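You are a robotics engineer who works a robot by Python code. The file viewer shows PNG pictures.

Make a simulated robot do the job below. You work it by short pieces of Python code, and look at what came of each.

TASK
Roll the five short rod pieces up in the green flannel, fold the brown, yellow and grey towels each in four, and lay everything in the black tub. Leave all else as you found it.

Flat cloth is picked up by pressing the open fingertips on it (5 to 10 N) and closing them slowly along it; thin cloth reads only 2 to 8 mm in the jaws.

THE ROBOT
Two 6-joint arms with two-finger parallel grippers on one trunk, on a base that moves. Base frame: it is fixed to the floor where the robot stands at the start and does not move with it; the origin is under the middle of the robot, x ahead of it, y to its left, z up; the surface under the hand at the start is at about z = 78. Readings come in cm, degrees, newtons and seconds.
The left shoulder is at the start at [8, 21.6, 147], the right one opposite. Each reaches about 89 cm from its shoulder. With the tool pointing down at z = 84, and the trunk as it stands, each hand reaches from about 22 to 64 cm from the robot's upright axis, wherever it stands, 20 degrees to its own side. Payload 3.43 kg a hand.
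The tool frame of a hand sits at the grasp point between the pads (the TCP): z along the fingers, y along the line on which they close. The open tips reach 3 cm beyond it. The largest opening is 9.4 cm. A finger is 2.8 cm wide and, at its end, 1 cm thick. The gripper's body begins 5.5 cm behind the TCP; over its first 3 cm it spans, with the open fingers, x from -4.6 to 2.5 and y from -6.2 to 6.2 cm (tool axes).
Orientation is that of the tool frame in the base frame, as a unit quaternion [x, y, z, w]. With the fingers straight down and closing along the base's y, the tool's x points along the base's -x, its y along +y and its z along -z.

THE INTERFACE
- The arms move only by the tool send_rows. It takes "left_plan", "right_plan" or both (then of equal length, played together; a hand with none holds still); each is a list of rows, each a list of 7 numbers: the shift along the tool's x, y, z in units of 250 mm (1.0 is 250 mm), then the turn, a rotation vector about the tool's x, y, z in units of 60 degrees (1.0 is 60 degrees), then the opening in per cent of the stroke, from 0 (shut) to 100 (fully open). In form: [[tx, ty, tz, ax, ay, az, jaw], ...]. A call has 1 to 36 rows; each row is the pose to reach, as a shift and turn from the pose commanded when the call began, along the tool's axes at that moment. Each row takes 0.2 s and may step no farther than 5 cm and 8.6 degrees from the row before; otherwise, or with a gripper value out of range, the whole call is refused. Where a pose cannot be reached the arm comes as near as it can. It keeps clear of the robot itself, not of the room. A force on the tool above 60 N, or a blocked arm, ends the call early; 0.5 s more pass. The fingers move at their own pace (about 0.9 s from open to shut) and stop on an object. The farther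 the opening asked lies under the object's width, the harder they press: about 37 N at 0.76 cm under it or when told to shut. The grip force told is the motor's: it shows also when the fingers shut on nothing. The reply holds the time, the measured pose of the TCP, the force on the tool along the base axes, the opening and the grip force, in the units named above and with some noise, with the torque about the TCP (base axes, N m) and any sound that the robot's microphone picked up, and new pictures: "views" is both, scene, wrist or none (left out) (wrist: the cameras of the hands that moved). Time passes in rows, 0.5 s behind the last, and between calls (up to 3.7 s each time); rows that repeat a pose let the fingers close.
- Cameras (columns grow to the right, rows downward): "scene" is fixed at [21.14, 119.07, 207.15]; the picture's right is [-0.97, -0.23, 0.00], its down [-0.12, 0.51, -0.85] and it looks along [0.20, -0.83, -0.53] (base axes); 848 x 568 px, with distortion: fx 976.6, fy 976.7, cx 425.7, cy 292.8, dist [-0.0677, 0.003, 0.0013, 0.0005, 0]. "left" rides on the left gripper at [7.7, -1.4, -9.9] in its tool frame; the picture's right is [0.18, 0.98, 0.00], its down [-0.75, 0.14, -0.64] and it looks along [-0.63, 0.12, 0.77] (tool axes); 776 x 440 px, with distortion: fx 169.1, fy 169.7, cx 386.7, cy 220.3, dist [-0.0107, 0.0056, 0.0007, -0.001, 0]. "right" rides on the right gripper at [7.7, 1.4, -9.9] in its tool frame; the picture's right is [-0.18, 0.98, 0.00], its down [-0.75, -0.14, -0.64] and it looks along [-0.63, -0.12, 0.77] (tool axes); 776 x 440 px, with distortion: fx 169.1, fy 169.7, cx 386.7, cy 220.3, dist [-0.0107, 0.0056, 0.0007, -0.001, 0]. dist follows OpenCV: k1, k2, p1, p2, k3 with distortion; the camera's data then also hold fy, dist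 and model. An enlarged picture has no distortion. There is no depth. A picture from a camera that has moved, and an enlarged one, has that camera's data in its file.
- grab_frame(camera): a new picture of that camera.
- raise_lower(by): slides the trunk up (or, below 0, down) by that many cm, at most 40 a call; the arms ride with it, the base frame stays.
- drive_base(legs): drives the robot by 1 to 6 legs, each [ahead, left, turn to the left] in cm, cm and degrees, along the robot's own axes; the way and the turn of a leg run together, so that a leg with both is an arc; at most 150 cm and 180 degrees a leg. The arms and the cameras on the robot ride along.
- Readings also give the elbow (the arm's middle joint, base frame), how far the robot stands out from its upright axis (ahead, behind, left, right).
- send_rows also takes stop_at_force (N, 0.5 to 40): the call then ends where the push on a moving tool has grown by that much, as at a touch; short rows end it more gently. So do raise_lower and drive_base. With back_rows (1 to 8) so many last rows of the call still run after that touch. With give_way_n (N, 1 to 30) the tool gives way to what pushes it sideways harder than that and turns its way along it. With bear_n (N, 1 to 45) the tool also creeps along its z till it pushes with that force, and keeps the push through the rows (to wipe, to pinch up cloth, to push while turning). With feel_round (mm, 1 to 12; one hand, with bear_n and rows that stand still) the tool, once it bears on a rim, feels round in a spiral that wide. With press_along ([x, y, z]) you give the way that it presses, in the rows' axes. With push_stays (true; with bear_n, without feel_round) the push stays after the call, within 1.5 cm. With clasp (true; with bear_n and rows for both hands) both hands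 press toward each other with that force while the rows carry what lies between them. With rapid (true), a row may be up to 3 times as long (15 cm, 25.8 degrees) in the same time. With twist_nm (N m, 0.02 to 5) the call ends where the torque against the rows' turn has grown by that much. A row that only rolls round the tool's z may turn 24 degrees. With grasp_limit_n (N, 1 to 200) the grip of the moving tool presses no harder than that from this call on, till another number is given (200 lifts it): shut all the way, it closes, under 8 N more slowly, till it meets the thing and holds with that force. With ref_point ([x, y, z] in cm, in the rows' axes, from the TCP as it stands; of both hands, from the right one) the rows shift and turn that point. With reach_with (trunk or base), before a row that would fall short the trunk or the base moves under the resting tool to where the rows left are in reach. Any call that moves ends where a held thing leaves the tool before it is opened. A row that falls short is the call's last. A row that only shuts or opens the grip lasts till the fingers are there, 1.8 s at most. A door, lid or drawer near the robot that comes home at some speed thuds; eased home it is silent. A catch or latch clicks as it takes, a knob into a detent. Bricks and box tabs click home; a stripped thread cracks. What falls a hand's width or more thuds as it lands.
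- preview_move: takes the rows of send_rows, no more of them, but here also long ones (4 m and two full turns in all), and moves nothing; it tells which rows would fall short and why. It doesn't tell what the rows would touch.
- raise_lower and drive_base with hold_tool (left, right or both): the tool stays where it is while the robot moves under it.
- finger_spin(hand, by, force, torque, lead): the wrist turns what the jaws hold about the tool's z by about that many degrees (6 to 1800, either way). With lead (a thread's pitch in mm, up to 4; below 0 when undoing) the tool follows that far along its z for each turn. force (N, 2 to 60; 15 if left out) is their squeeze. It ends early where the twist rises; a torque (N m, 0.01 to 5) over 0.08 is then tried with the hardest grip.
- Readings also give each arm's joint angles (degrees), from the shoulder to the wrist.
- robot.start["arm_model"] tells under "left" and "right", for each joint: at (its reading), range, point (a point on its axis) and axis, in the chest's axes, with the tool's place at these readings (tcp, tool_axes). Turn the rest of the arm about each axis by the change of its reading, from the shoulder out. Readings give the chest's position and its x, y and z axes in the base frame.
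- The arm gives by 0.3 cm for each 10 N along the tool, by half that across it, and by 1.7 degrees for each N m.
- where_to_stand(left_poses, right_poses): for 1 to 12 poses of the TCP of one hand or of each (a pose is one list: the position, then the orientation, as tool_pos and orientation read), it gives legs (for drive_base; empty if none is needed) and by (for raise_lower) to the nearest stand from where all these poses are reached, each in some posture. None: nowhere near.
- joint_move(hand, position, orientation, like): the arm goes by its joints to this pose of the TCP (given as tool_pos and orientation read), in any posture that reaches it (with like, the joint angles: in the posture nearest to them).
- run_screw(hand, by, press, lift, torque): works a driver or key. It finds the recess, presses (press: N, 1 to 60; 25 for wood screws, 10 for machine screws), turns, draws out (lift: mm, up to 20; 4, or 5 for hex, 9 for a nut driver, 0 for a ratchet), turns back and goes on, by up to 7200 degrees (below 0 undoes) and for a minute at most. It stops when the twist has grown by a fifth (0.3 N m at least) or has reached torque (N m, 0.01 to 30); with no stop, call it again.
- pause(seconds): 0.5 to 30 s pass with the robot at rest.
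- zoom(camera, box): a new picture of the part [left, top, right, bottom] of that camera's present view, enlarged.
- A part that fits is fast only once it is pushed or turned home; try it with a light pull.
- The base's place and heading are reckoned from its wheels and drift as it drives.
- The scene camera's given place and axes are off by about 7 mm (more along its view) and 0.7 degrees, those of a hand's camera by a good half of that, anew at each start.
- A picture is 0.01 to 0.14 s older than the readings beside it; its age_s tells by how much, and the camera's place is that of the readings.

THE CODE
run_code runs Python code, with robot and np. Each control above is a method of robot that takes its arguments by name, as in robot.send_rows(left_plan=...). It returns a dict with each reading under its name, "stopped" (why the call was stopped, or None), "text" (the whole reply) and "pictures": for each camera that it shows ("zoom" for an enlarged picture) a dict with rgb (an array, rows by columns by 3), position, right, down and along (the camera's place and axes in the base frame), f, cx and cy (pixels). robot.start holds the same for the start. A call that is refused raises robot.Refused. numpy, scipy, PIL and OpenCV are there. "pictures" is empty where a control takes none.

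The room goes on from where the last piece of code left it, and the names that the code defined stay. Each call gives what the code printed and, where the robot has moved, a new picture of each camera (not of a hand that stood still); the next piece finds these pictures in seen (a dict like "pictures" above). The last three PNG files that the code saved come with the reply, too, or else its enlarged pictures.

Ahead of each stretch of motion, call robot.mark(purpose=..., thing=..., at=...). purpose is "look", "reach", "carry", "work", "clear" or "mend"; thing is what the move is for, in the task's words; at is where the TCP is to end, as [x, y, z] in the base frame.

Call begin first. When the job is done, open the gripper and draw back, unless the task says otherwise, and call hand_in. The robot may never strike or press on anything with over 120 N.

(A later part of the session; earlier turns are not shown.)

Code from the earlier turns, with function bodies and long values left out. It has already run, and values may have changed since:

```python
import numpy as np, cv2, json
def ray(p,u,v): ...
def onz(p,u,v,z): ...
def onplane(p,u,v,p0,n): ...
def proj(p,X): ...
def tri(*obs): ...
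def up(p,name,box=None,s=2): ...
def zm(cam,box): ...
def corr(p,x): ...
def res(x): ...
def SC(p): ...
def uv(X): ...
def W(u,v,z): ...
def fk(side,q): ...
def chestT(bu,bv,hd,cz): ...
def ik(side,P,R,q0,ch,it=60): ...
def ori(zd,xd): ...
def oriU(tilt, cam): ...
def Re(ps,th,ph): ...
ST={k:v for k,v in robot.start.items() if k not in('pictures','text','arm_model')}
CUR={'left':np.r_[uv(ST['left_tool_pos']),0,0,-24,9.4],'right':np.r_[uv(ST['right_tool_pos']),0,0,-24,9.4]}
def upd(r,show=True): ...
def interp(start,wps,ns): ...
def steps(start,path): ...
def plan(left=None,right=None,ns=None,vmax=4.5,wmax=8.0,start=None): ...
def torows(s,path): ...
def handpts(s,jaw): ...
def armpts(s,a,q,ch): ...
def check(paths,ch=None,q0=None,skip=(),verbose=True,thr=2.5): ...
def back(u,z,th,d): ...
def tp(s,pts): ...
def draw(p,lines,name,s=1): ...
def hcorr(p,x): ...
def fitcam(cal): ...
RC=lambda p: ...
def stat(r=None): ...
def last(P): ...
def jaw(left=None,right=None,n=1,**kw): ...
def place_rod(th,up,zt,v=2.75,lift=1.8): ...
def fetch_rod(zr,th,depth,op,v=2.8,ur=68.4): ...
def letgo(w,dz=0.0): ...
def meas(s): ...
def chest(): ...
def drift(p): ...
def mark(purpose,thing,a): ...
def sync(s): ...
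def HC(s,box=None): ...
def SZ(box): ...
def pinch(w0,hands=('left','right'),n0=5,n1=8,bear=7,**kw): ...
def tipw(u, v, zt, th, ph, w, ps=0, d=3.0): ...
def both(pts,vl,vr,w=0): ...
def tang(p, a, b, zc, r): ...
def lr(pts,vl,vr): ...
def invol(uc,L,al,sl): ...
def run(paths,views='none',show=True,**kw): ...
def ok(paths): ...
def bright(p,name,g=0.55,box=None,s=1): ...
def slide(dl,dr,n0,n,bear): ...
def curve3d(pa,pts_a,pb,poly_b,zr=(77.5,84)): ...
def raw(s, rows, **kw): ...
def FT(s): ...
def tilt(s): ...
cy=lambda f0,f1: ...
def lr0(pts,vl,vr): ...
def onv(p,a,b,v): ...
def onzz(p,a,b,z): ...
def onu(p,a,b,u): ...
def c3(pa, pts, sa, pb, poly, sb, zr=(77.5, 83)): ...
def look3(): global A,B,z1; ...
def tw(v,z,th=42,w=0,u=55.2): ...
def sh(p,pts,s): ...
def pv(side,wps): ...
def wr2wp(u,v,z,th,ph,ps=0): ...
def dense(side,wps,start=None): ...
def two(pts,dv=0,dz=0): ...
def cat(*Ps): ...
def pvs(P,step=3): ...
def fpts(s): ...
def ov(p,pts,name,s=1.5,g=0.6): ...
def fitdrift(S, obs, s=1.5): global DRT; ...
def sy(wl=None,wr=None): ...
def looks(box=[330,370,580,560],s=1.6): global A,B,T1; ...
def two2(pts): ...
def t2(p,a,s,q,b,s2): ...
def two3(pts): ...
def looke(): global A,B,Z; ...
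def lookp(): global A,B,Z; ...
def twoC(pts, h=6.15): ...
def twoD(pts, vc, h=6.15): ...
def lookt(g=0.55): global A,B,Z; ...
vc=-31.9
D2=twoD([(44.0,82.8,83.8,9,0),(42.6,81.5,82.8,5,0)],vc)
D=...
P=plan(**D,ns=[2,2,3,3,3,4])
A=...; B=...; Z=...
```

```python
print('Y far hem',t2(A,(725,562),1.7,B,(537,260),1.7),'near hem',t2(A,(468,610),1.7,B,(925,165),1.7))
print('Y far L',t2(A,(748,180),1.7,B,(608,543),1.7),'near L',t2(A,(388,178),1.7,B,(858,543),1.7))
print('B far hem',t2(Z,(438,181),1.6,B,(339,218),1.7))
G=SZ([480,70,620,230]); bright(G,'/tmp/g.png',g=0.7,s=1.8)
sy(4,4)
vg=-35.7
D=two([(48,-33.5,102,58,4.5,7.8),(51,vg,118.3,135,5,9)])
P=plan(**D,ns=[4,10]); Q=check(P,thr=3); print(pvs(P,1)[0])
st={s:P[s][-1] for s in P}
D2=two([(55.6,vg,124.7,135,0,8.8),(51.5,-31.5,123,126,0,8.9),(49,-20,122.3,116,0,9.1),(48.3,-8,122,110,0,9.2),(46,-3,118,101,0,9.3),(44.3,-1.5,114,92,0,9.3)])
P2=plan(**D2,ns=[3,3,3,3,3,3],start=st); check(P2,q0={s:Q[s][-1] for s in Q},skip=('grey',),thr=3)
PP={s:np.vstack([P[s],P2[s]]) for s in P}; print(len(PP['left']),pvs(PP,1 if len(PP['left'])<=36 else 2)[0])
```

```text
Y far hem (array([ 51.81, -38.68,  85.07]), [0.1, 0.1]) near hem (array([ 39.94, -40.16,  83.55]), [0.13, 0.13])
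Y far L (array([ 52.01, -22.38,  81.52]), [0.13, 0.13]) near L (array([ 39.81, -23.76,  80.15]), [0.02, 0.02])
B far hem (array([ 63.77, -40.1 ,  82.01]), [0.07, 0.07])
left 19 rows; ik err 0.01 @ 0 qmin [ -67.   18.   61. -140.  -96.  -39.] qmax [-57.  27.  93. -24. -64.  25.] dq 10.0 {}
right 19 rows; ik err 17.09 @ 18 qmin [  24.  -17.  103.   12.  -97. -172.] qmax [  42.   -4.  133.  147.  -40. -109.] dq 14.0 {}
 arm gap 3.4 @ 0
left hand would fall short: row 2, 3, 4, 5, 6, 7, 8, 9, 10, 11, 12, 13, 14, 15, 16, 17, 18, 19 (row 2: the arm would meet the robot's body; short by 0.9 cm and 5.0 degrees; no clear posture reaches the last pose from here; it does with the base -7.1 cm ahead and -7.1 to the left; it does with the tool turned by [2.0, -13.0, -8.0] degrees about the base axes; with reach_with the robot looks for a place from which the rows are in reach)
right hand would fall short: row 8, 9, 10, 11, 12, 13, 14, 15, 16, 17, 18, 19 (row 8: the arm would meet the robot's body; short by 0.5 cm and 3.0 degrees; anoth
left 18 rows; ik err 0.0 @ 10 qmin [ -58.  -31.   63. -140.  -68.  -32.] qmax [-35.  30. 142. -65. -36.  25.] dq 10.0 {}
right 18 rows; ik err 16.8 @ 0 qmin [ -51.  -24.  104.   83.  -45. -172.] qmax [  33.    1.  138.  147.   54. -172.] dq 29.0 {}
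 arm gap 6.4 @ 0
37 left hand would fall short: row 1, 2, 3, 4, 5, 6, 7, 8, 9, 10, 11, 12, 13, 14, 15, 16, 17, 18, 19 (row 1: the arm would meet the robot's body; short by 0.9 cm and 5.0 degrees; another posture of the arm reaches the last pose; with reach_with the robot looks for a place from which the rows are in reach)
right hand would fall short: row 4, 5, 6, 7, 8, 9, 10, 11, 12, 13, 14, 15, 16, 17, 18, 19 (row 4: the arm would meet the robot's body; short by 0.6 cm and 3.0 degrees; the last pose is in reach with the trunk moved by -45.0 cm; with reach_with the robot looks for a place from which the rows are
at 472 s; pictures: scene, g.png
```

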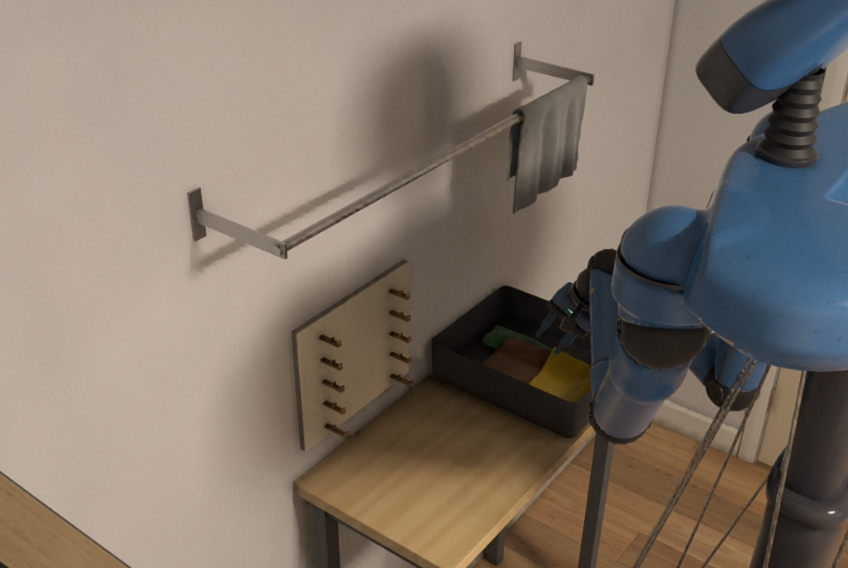

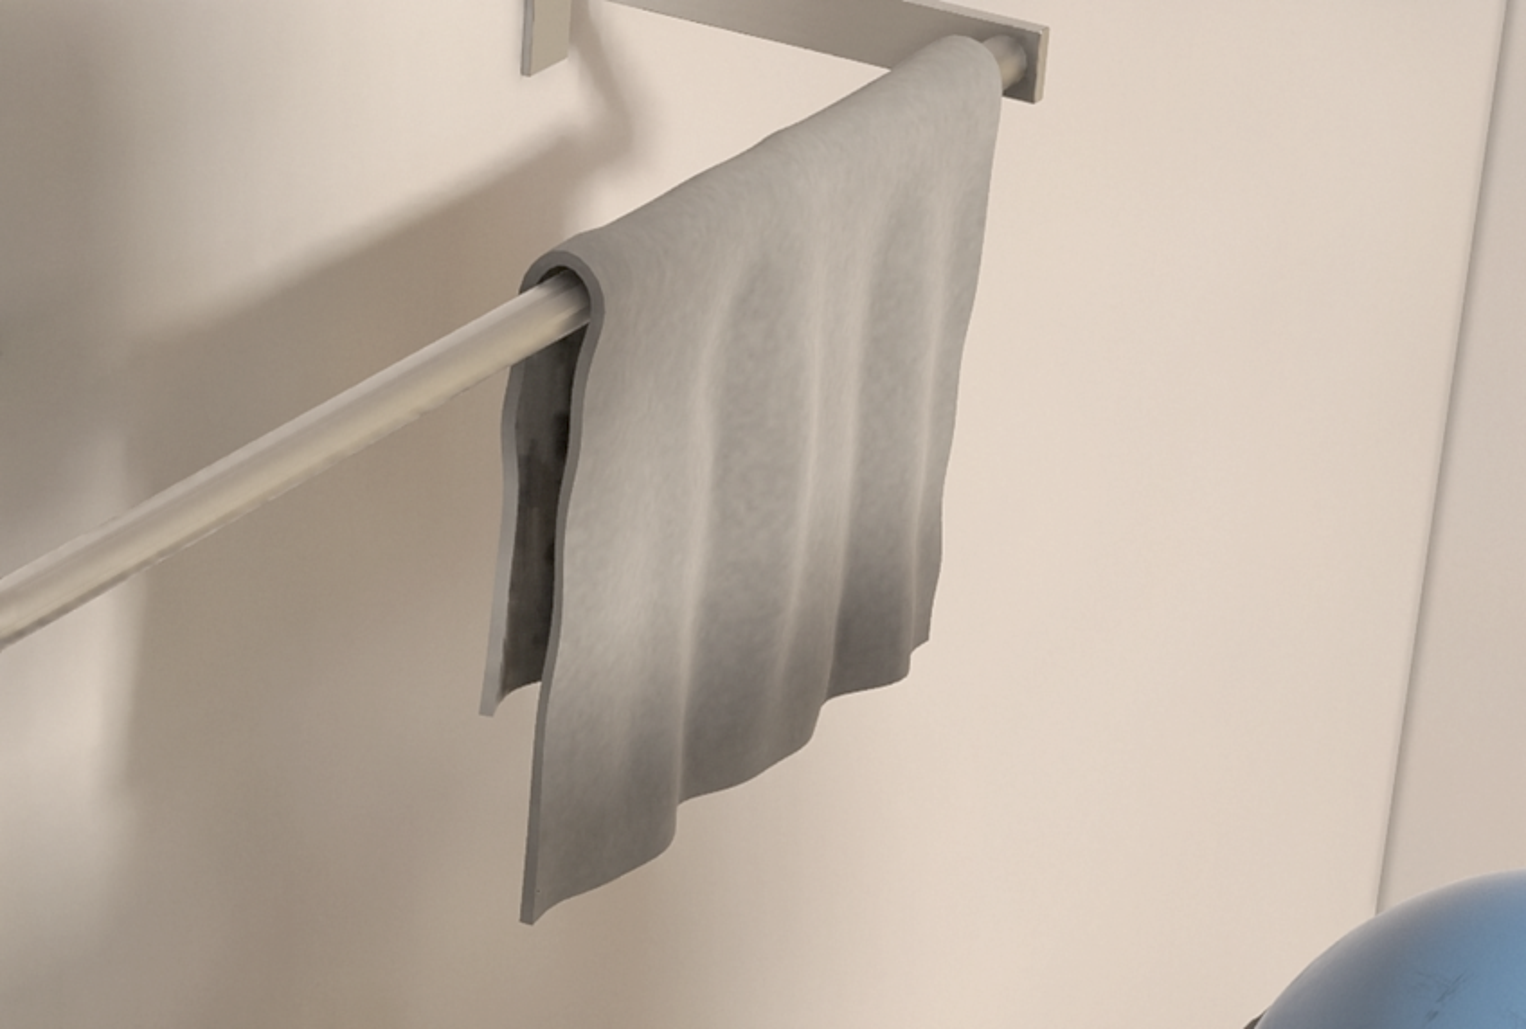

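```python
S=SZ([560,230,848,568]); bright(S,'/tmp/s.png',g=0.55,s=1.5)
B=HC('right'); bright(B,'/tmp/b.png',s=1.7,g=0.7)
print({k:v for k,v in ST.items() if 'stand' in k or 'robot' in k or 'trunk' in k or 'chest' in k})
print(uv(chest()[0]))
F=SZ([0,0,848,568]); print(F['rgb'].shape)
for px in [(660,421),(700,437),(760,460)]:
    q=np.array(px)*F['rgb'].shape[1]/848; print(onzz(F,q[0],q[1],0).round(0))
```

```text
{'trunk travel left (down, up)': [-71.2, 12.8], 'robot x, y, heading': [-2.19, -4.93, -24.4], 'stands out': [49.0, 38.0, 38.0, 44.0], 'chest position': [-2.05, -4.62, 138.04], 'chest axes': [[0.9099, -0.4148, -0.0003], [0.4148, 0.9099, 0.0003], [0.0001, -0.0003, 1.0]]}
[  0.1   -4.9  138.04]
(572, 848, 3)
[  58. -133.    0.]
[  44. -133.    0.]
[  24. -135.    0.]
at 472 s; pictures: s.png, b.png
```

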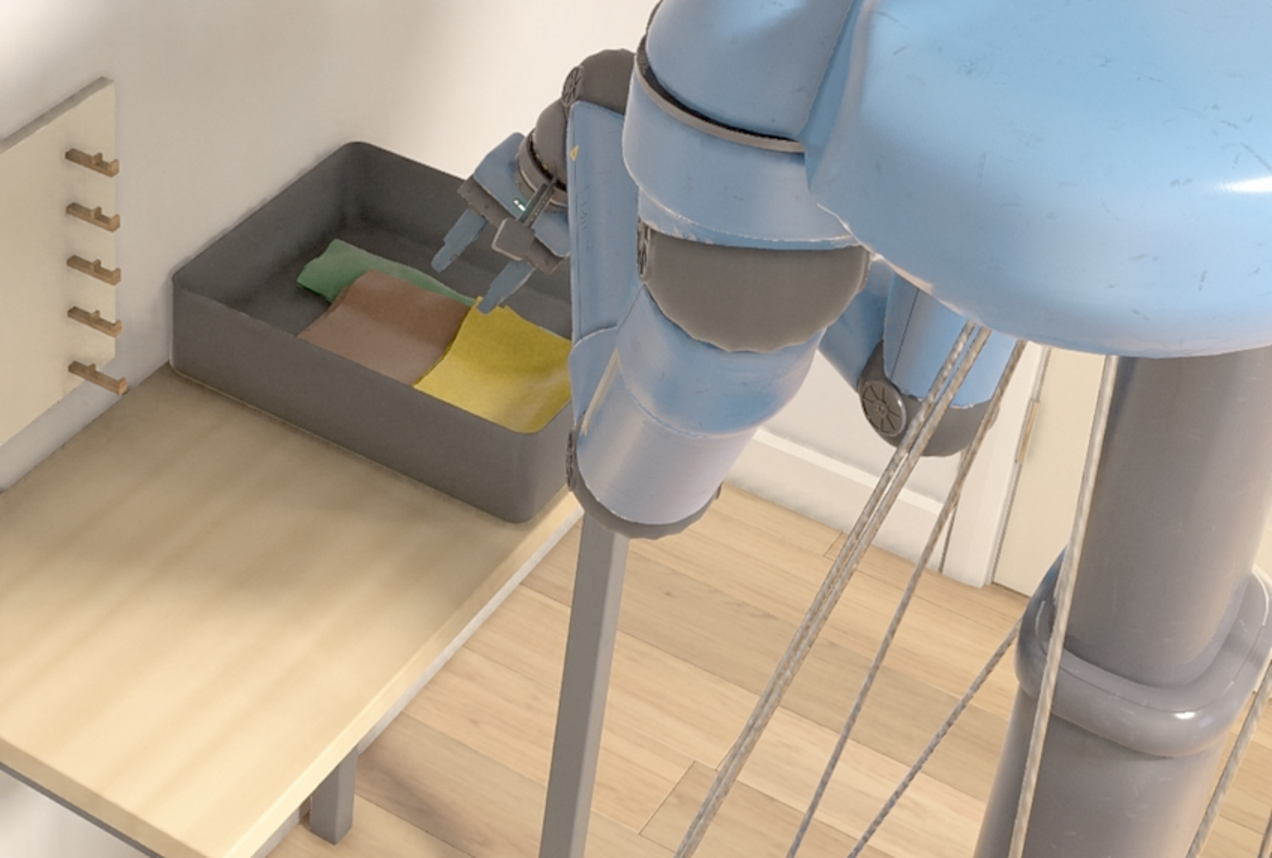

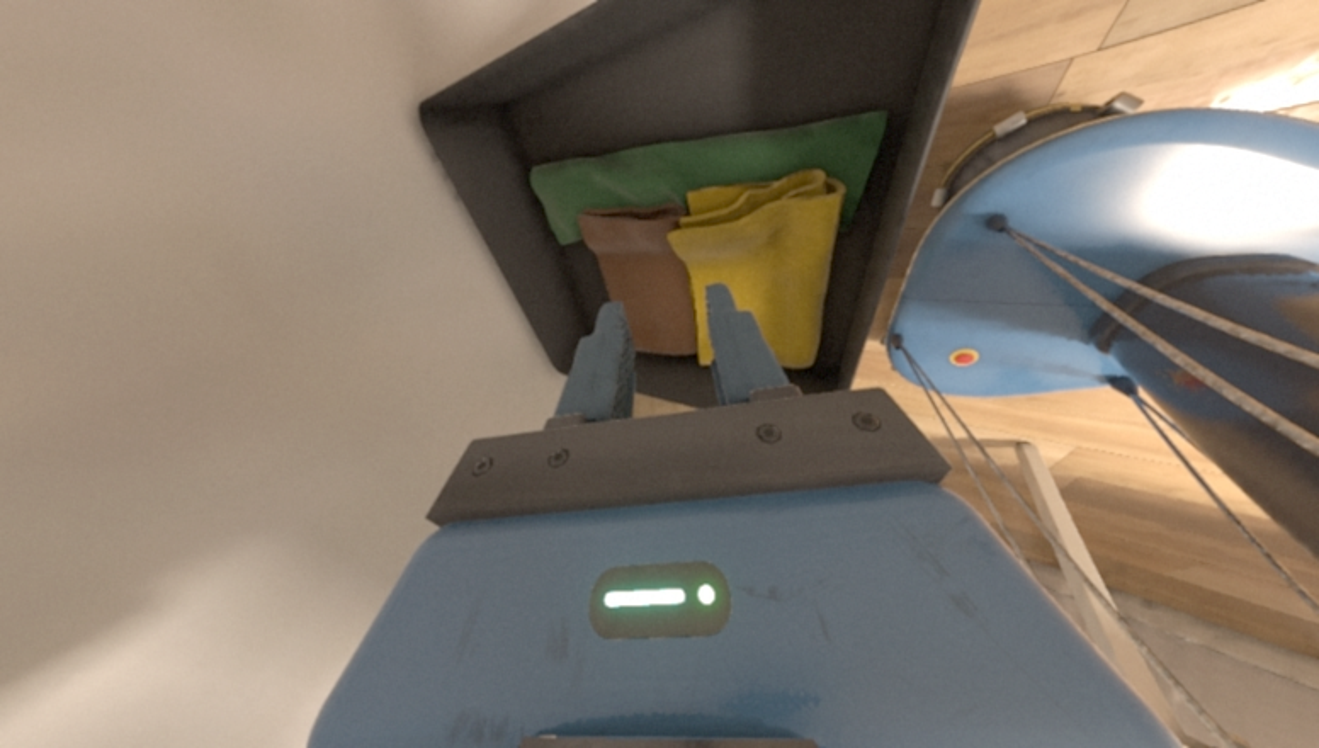

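```python
c,Rc=chest(); print(uv(Rc[:,0]),uv(Rc[:,1]))
d=W(0,-35.5,0)-np.r_[c[:2],0]; leg=[float(d@Rc[:,0]),float(d@Rc[:,1])/1.015,0.0]; print(leg)
mark('reach','grey towel',CUR['left'])
r=upd(robot.drive_base(legs=[leg],hold_tool='both'))
print(uv(chest()[0]),uv(chest()[1][:,0]),r['text'][:300])
S=SZ([500,250,640,380]); ov(S,np.vstack([fpts('left'),fpts('right')]),'/tmp/s.png')
```

```text
[ 1. -0. -0.] [0. 1. 0.]
[-0.034265506418513954, -30.150493281521406, 0.0]
t 479.0 stopped: None 
  l [ 45.1  -25.82  98.57  -0.01  27.55  89.99] w 3.85 gf 0.0 F [-1.3 -1.1  0. ] q [-24.  -3. 128. -11. -99. -70.]
  r [ 45.07 -38.13  98.7   -0.19  28.07 -89.99] w 3.87 gf 0.0 F [ 0.7 -1.6  0.7] q [ -34.    2.  123.  -16. -100.  -62.]
[  0.   -35.04 138.04] [ 1. -0. -0.] t: 479.0
left_tool_pos: [30.3, -42.26, 98.57]
left_orientation: [0.816, 0.526, 0.129, 0.2]
left_wrist_force: [-1.7, -0.5, 0.0]
left_torque: [0.22, -0.23, 0.17]
left_grip_width: 3.85
left_grip_force: 0.0
left_joint angles: [-23.9, -2.7, 0.0, 127.5, -11.0, -99.1, -70.1]
left_elbow: [3.0, -17.2, 101.7]
at 479 s; pictures: scene, s.png
```

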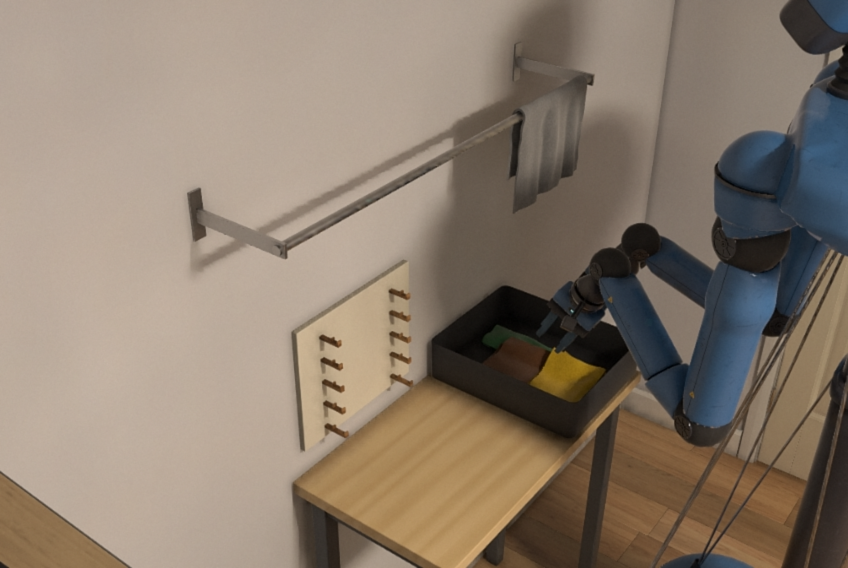

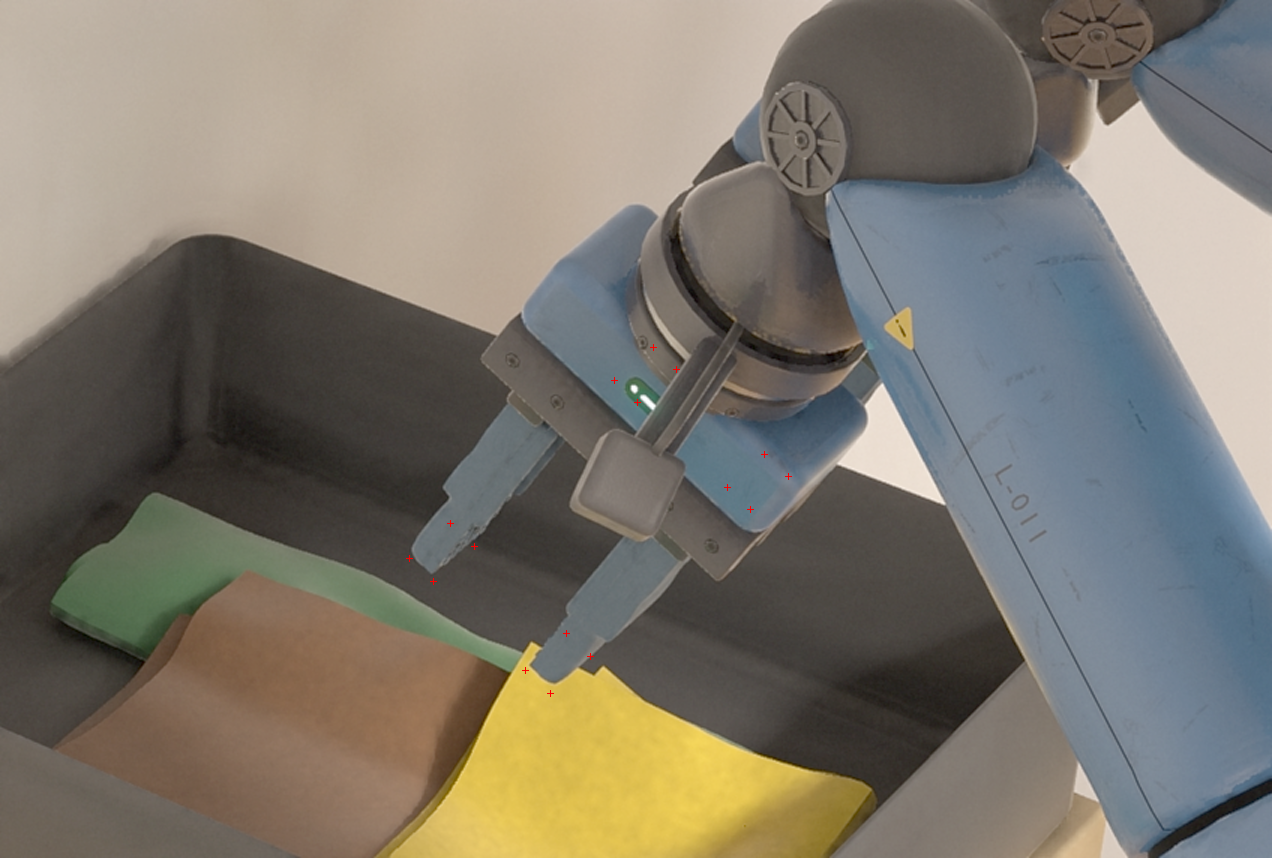

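```python
sy(3.9,3.9)
D=two([(48,-34,102,58,4.5,8),(51,vg,118.3,135,5,9)])
P=plan(**D,ns=[4,10]); Q=check(P,thr=3); print(pvs(P,1)[0])
st={s:P[s][-1] for s in P}
D2=two([(55.6,vg,124.7,135,0,8.8),(49,vg,123.5,132,0,9.0),(41,vg,122.5,130,0,9.2),(35,vg,122,130,0,9.3)])
P2=plan(**D2,ns=[3,3,3,3],start=st); check(P2,q0={s:Q[s][-1] for s in Q},skip=('grey',),thr=3)
PP={s:np.vstack([P[s],P2[s]]) for s in P}; print(len(PP['left']),pvs(PP,1 if len(PP['left'])<=36 else 2)[0])
if ok(P):
    mark('reach','grey towel',P['left'][-1])
    r=run(P)
    A=HC('left',[280,80,520,260]); bright(A,'/tmp/a.png',s=1.4,g=0.7)
    B=HC('right',[260,70,500,250]); bright(B,'/tmp/b.png',s=1.4,g=0.6)
    Y=SZ([490,140,640,280]); ov(Y,np.vstack([fpts('left'),fpts('right')]),'/tmp/y.png',s=1.8,g=0.7)
```

```text
left 19 rows; ik err 0.01 @ 0 qmin [ -35.  -21.  106. -153.  -98.  -70.] qmax [-24.  -3. 134. -12. -33.  51.] dq 17.0 {}
right 19 rows; ik err 0.01 @ 0 qmin [ -37.  -20.  107. -155.  -99.  -62.] qmax [-24.   1. 133. -16. -32.  54.] dq 18.0 {}
 arm gap 3.3 @ 0
every row is in reach
left 12 rows; ik err 0.0 @ 10 qmin [ -55.  -32.  108. -152.  -58.   16.] qmax [ -23.   -2.  132. -132.  -33.   50.] dq 6.0 {}
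right 12 rows; ik err 0.0 @ 10 qmin [ -52.  -34.  108. -155.  -56.   20.] qmax [ -21.   -3.  132. -133.  -32.   53.] dq 6.0 {}
 arm gap 8.4 @ 2
31 every row is in reach
t 483.1 stopped: None 
  l [ 48.9  -26.63 116.2    0.   135.14  89.57] w 5.04 gf 0.0 F [-2.3  2.5  0.8] q [ -26.  -10.  106. -153.  -45.   51.]
  r [ 48.83 -44.62 116.21  -0.17 134.8  -90.13] w 4.99 gf 0.0 F [ 3.5 -2.5  3.1] q [ -24.  -11.  107. -155.  -44.   53.]
at 483 s; pictures: scene, right, left, a.png, b.png, y.png
```

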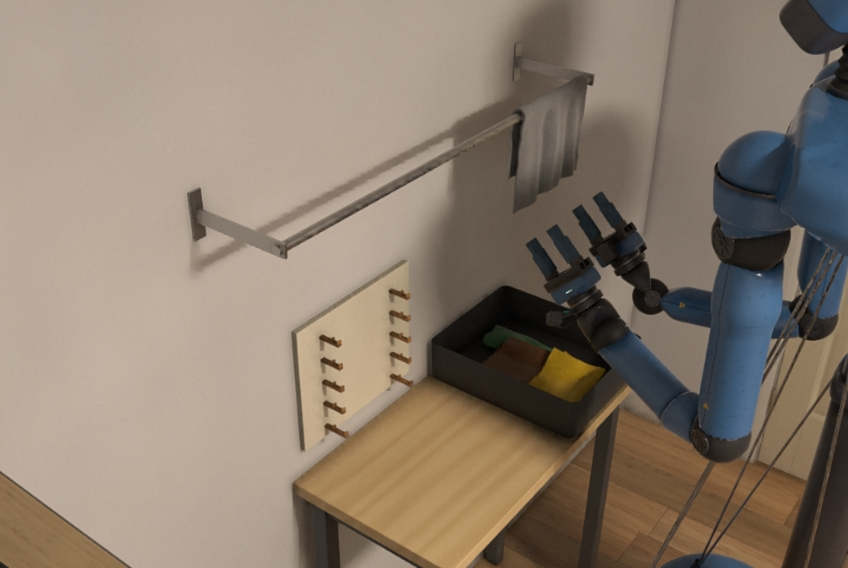

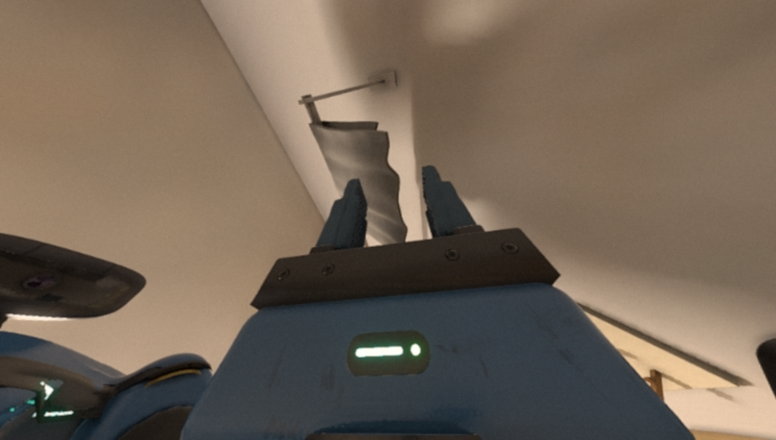

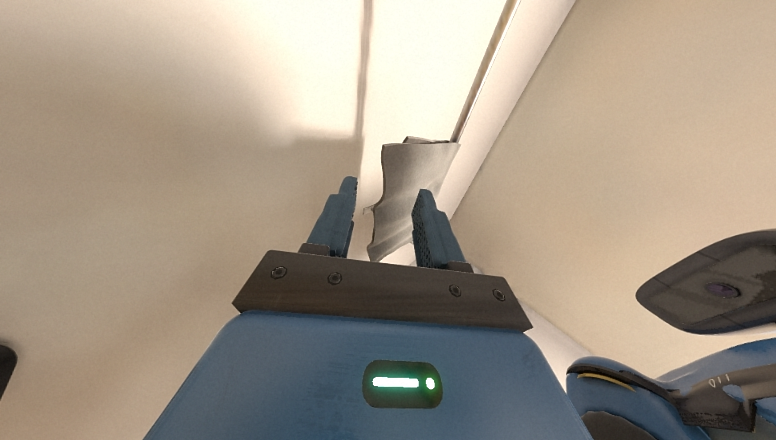

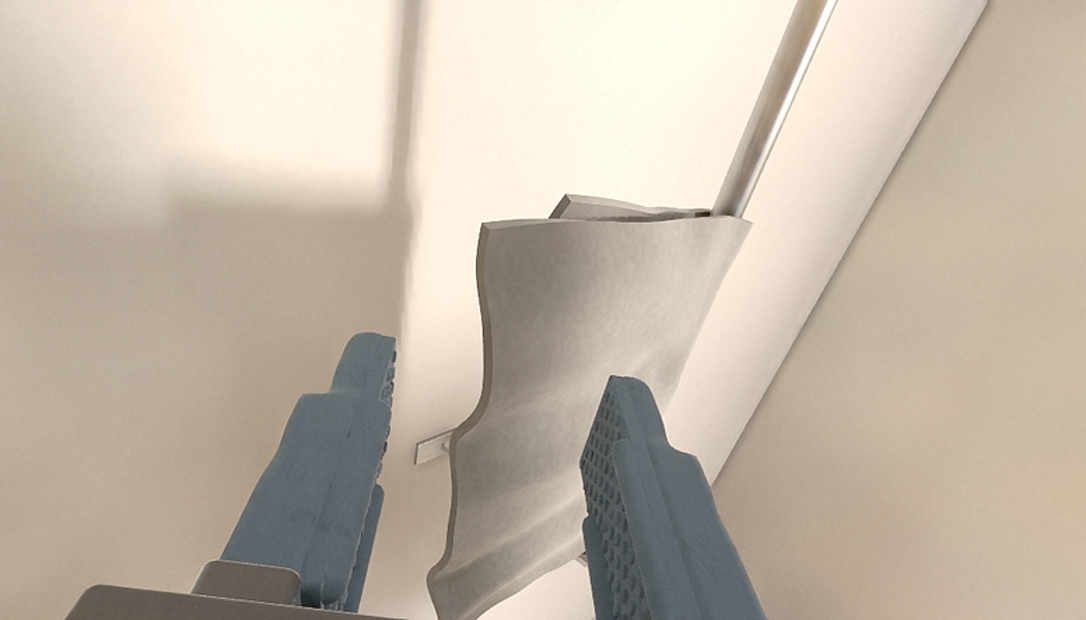

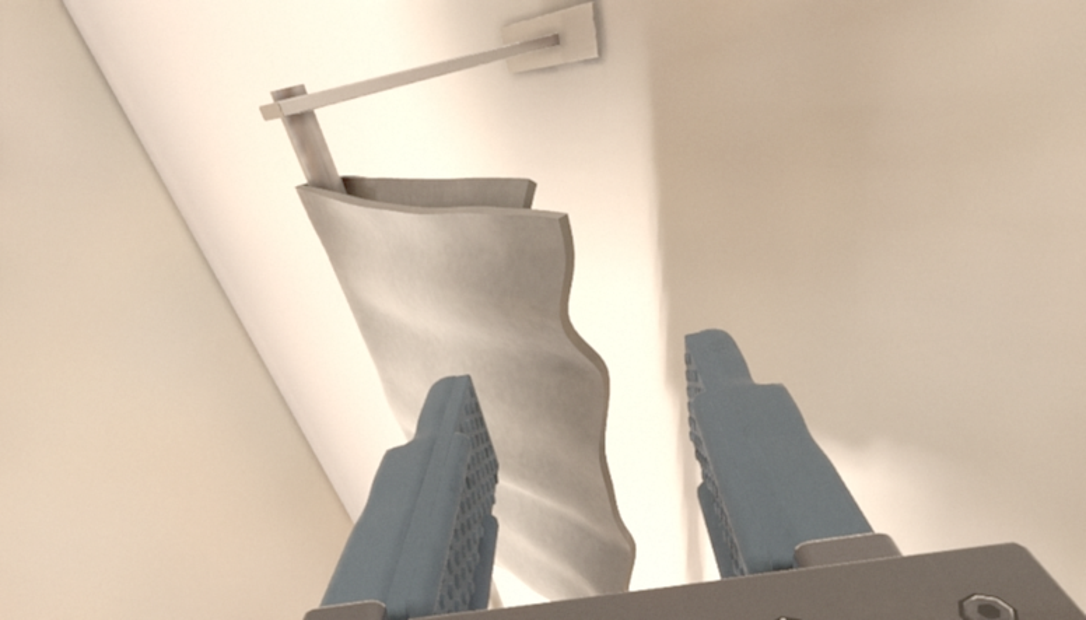

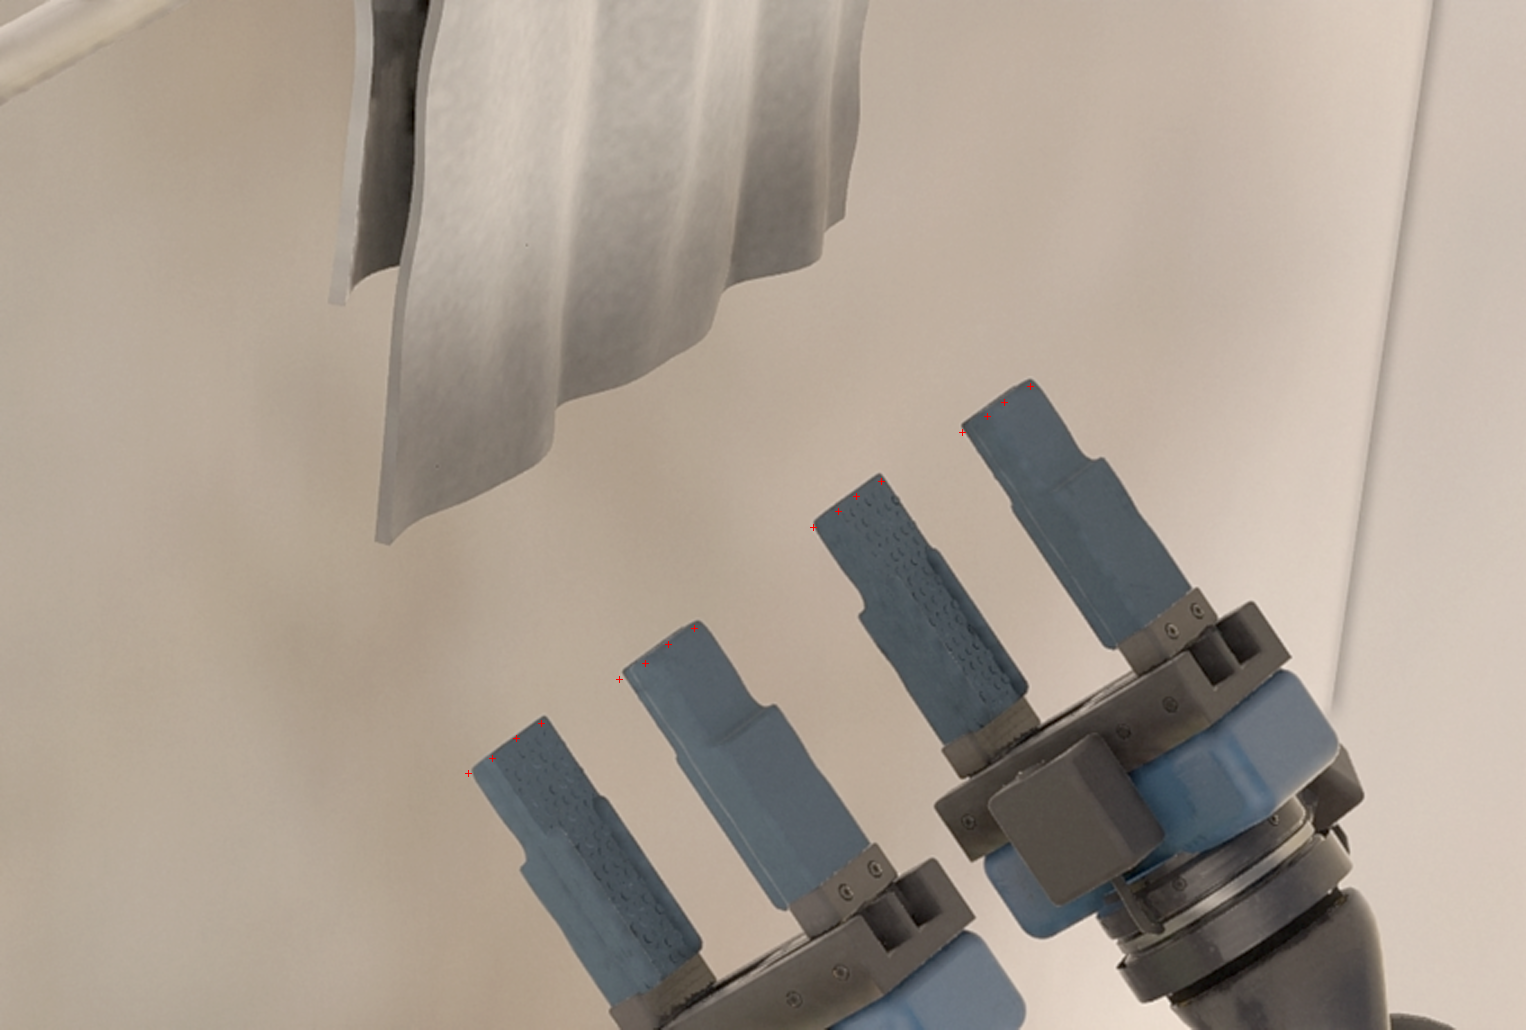

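```python
fitdrift(Y,[('left',(4,-5)),('right',(1,-5))],s=1.8); sy(5,5)
A=HC('left',[280,80,520,260]); B=HC('right',[260,70,500,250])
print('L corner',t2(Y,(383,543),1.8,A,(485,226),1.4))
print('R corner',t2(Y,(843,217),1.8,B,(564,215),1.4))
polyL=[(383,543),(410,523),(470,497),(530,468),(550,450),(556,410),(600,393),(660,367),(708,335)]
print(c3(A,[(480,270),(485,330),(487,380),(478,415),(455,440)],1.4,Y,polyL,1.8,zr=(120,126)))
polyR=[(843,217),(824,232),(820,260),(790,273),(730,285),(715,320),(700,342)]
print(c3(B,[(570,250),(566,290),(568,325),(600,365),(604,400)],1.4,Y,polyR,1.8,zr=(120,126)))
stat()
```

```text
du,dv [ 0.09 -0.29] [array([ 0.06, -0.3 ]), array([ 0.13, -0.29])]
L corner (array([ 56.  , -24.57, 122.17]), [0.01, 0.01])
R corner (array([ 55.67, -47.67, 123.09]), [0.04, 0.04])
[(array([ 55.95, -25.95, 122.25]), np.float64(0.0)), (array([ 55.38, -27.84, 122.4 ]), np.float64(0.1)), (array([ 54.96, -29.64, 122.55]), np.float64(0.3)), (array([ 55.1 , -31.27, 122.61]), np.float64(0.1)), (array([ 56.06, -33.11, 122.64]), np.float64(0.0))]
[(array([ 55.66, -46.63, 123.03]), np.float64(0.3)), (array([ 55.14, -45.56, 122.97]), np.float64(0.3)), (array([ 54.97, -44.45, 123.  ]), np.float64(0.1)), (array([ 56.04, -42.51, 122.88]), np.float64(0.1)), (array([ 55.79, -41.25, 122.7 ]), np.float64(0.1))]
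  l [ 48.99 -26.93 116.2    0.   135.14  89.57] w 5.04 gf 0.0 F [-2.3  2.5  0.8] q [ -26.  -10.  106. -153.  -45.   51.]
  r [ 48.92 -44.91 116.21  -0.17 134.8  -90.12] w 4.99 gf 0.0 F [ 3.5 -2.5  3.1] q [ -24.  -11.  107. -155.  -44.   53.]
at 483 s; pictures: 1369_zoom.png, 1370_zoom.png
```

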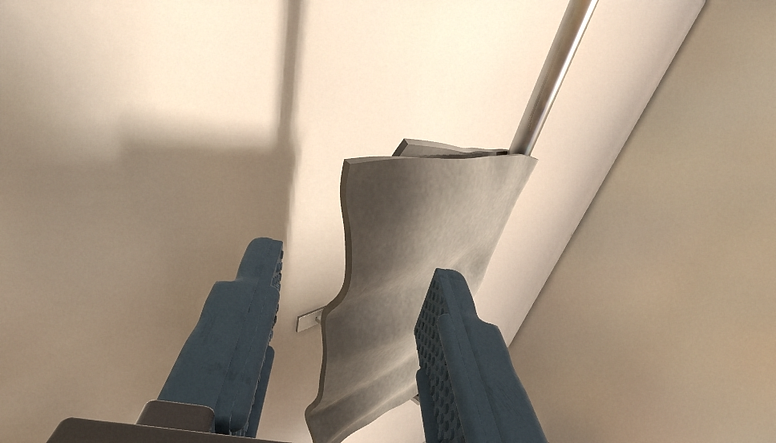

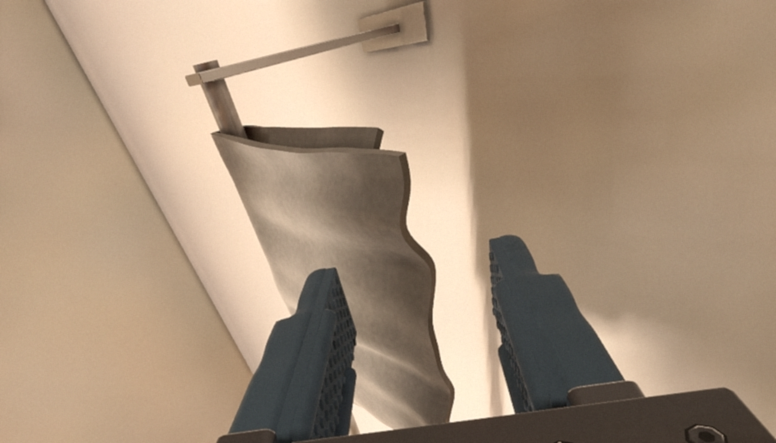

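```python
vL,vR=-27.05,-45.2
D=two3([(53.8,53.4,122.5,123.2,135,4.8),(55.65,55.25,124.6,125.3,135,4.6),(55.65,55.25,124.6,125.3,135,0)])
P=plan(**D,ns=[3,3,6]); Q=check(P,skip=('grey',),thr=3)
if ok(P):
    mark('reach','grey towel',P['left'][-1])
    r=run(P)
    A=HC('left',[300,90,500,260]); bright(A,'/tmp/a.png',s=1.3,g=0.7)
    B=HC('right',[280,80,480,250]); bright(B,'/tmp/b.png',s=1.3,g=0.6)
    Y=SZ([480,120,630,270]); bright(Y,'/tmp/y.png',g=0.7,s=1.5)
```

```text
left 12 rows; ik err 0.0 @ 5 qmin [ -26.   -9.  107. -153.  -43.   47.] qmax [ -23.   -2.  110. -149.  -33.   51.] dq 3.0 {}
right 12 rows; ik err 0.0 @ 5 qmin [ -24.  -10.  109. -154.  -42.   49.] qmax [ -21.   -3.  113. -151.  -31.   53.] dq 4.0 {}
 arm gap 8.8 @ 0
t 492.3 stopped: None 
  l [ 53.52 -27.01 122.42  -0.1  134.89  90.19] w 0.34 gf 37.1 F [-2.4  3.1  0.7] q [ -23.   -2.  110. -149.  -33.   46.]
  r [ 53.16 -45.21 123.16   0.03 135.17 -89.74] w 0.42 gf 36.9 F [ 3.5 -2.5  3.3] q [ -21.   -3.  112. -151.  -31.   50.]
at 492 s; pictures: scene, right, left, a.png, b.png, y.png
```

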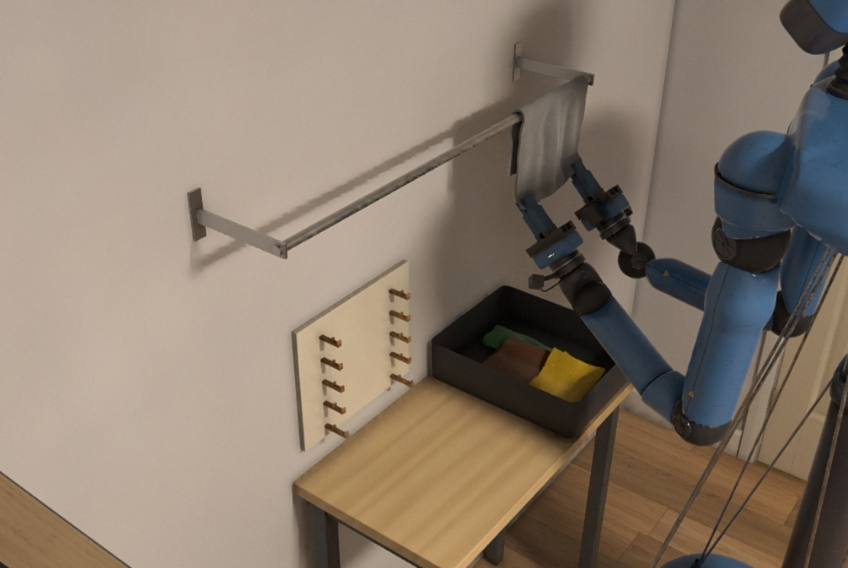

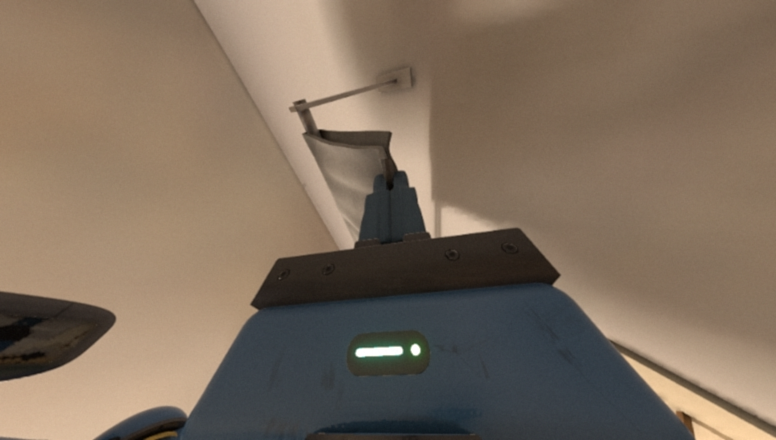

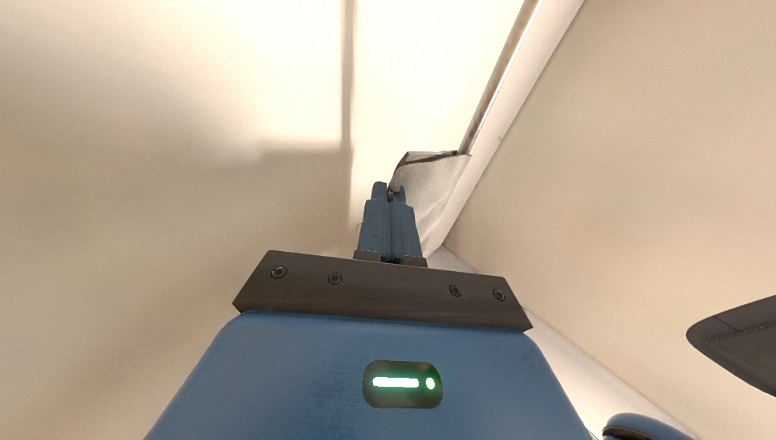

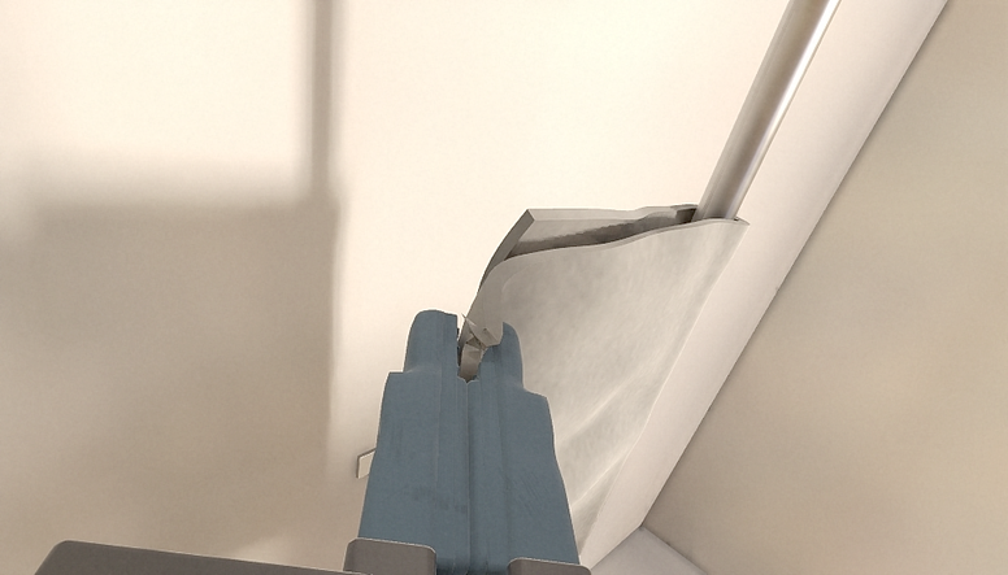

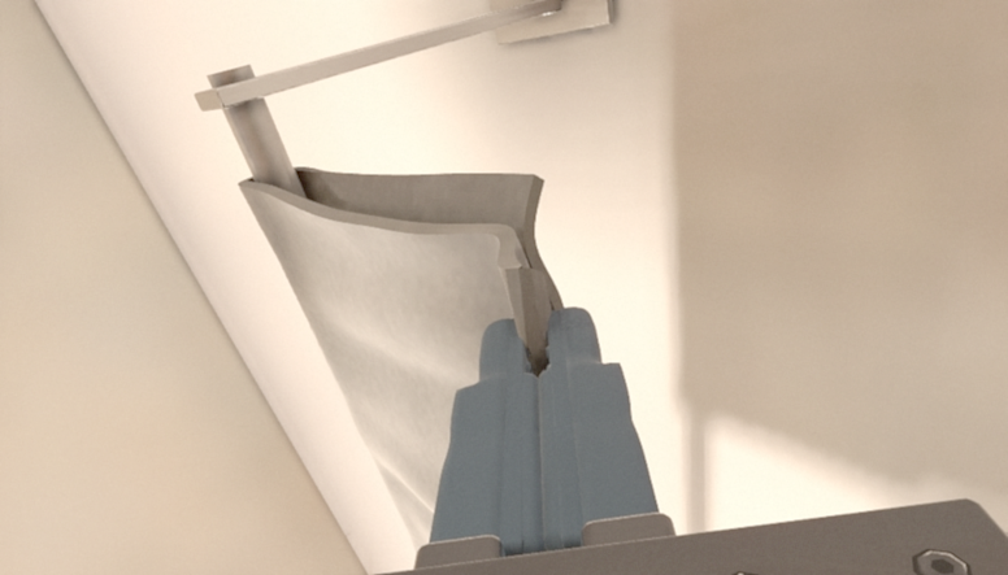

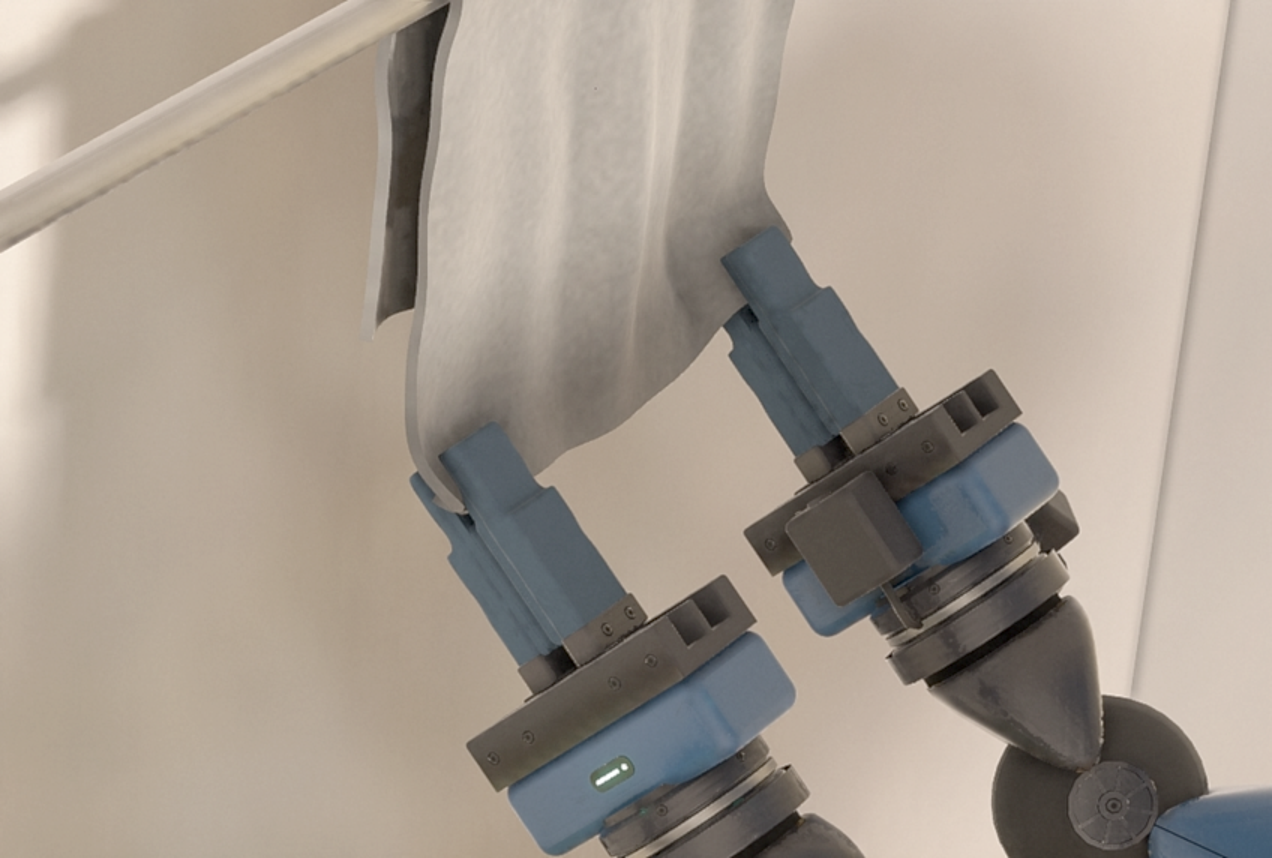

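```python
A=HC('left',[365,160,420,210]); bright(A,'/tmp/a.png',s=1.3,g=0.6)
B=HC('right',[360,140,420,200]); bright(B,'/tmp/b.png',s=1.3,g=0.5)
Y=SZ([505,180,555,225]); bright(Y,'/tmp/y.png',g=0.6,s=1.2)
r=upd(robot.pause(seconds=0.5)) if False else None
```

```text
at 492 s; pictures: a.png, b.png, y.png
```

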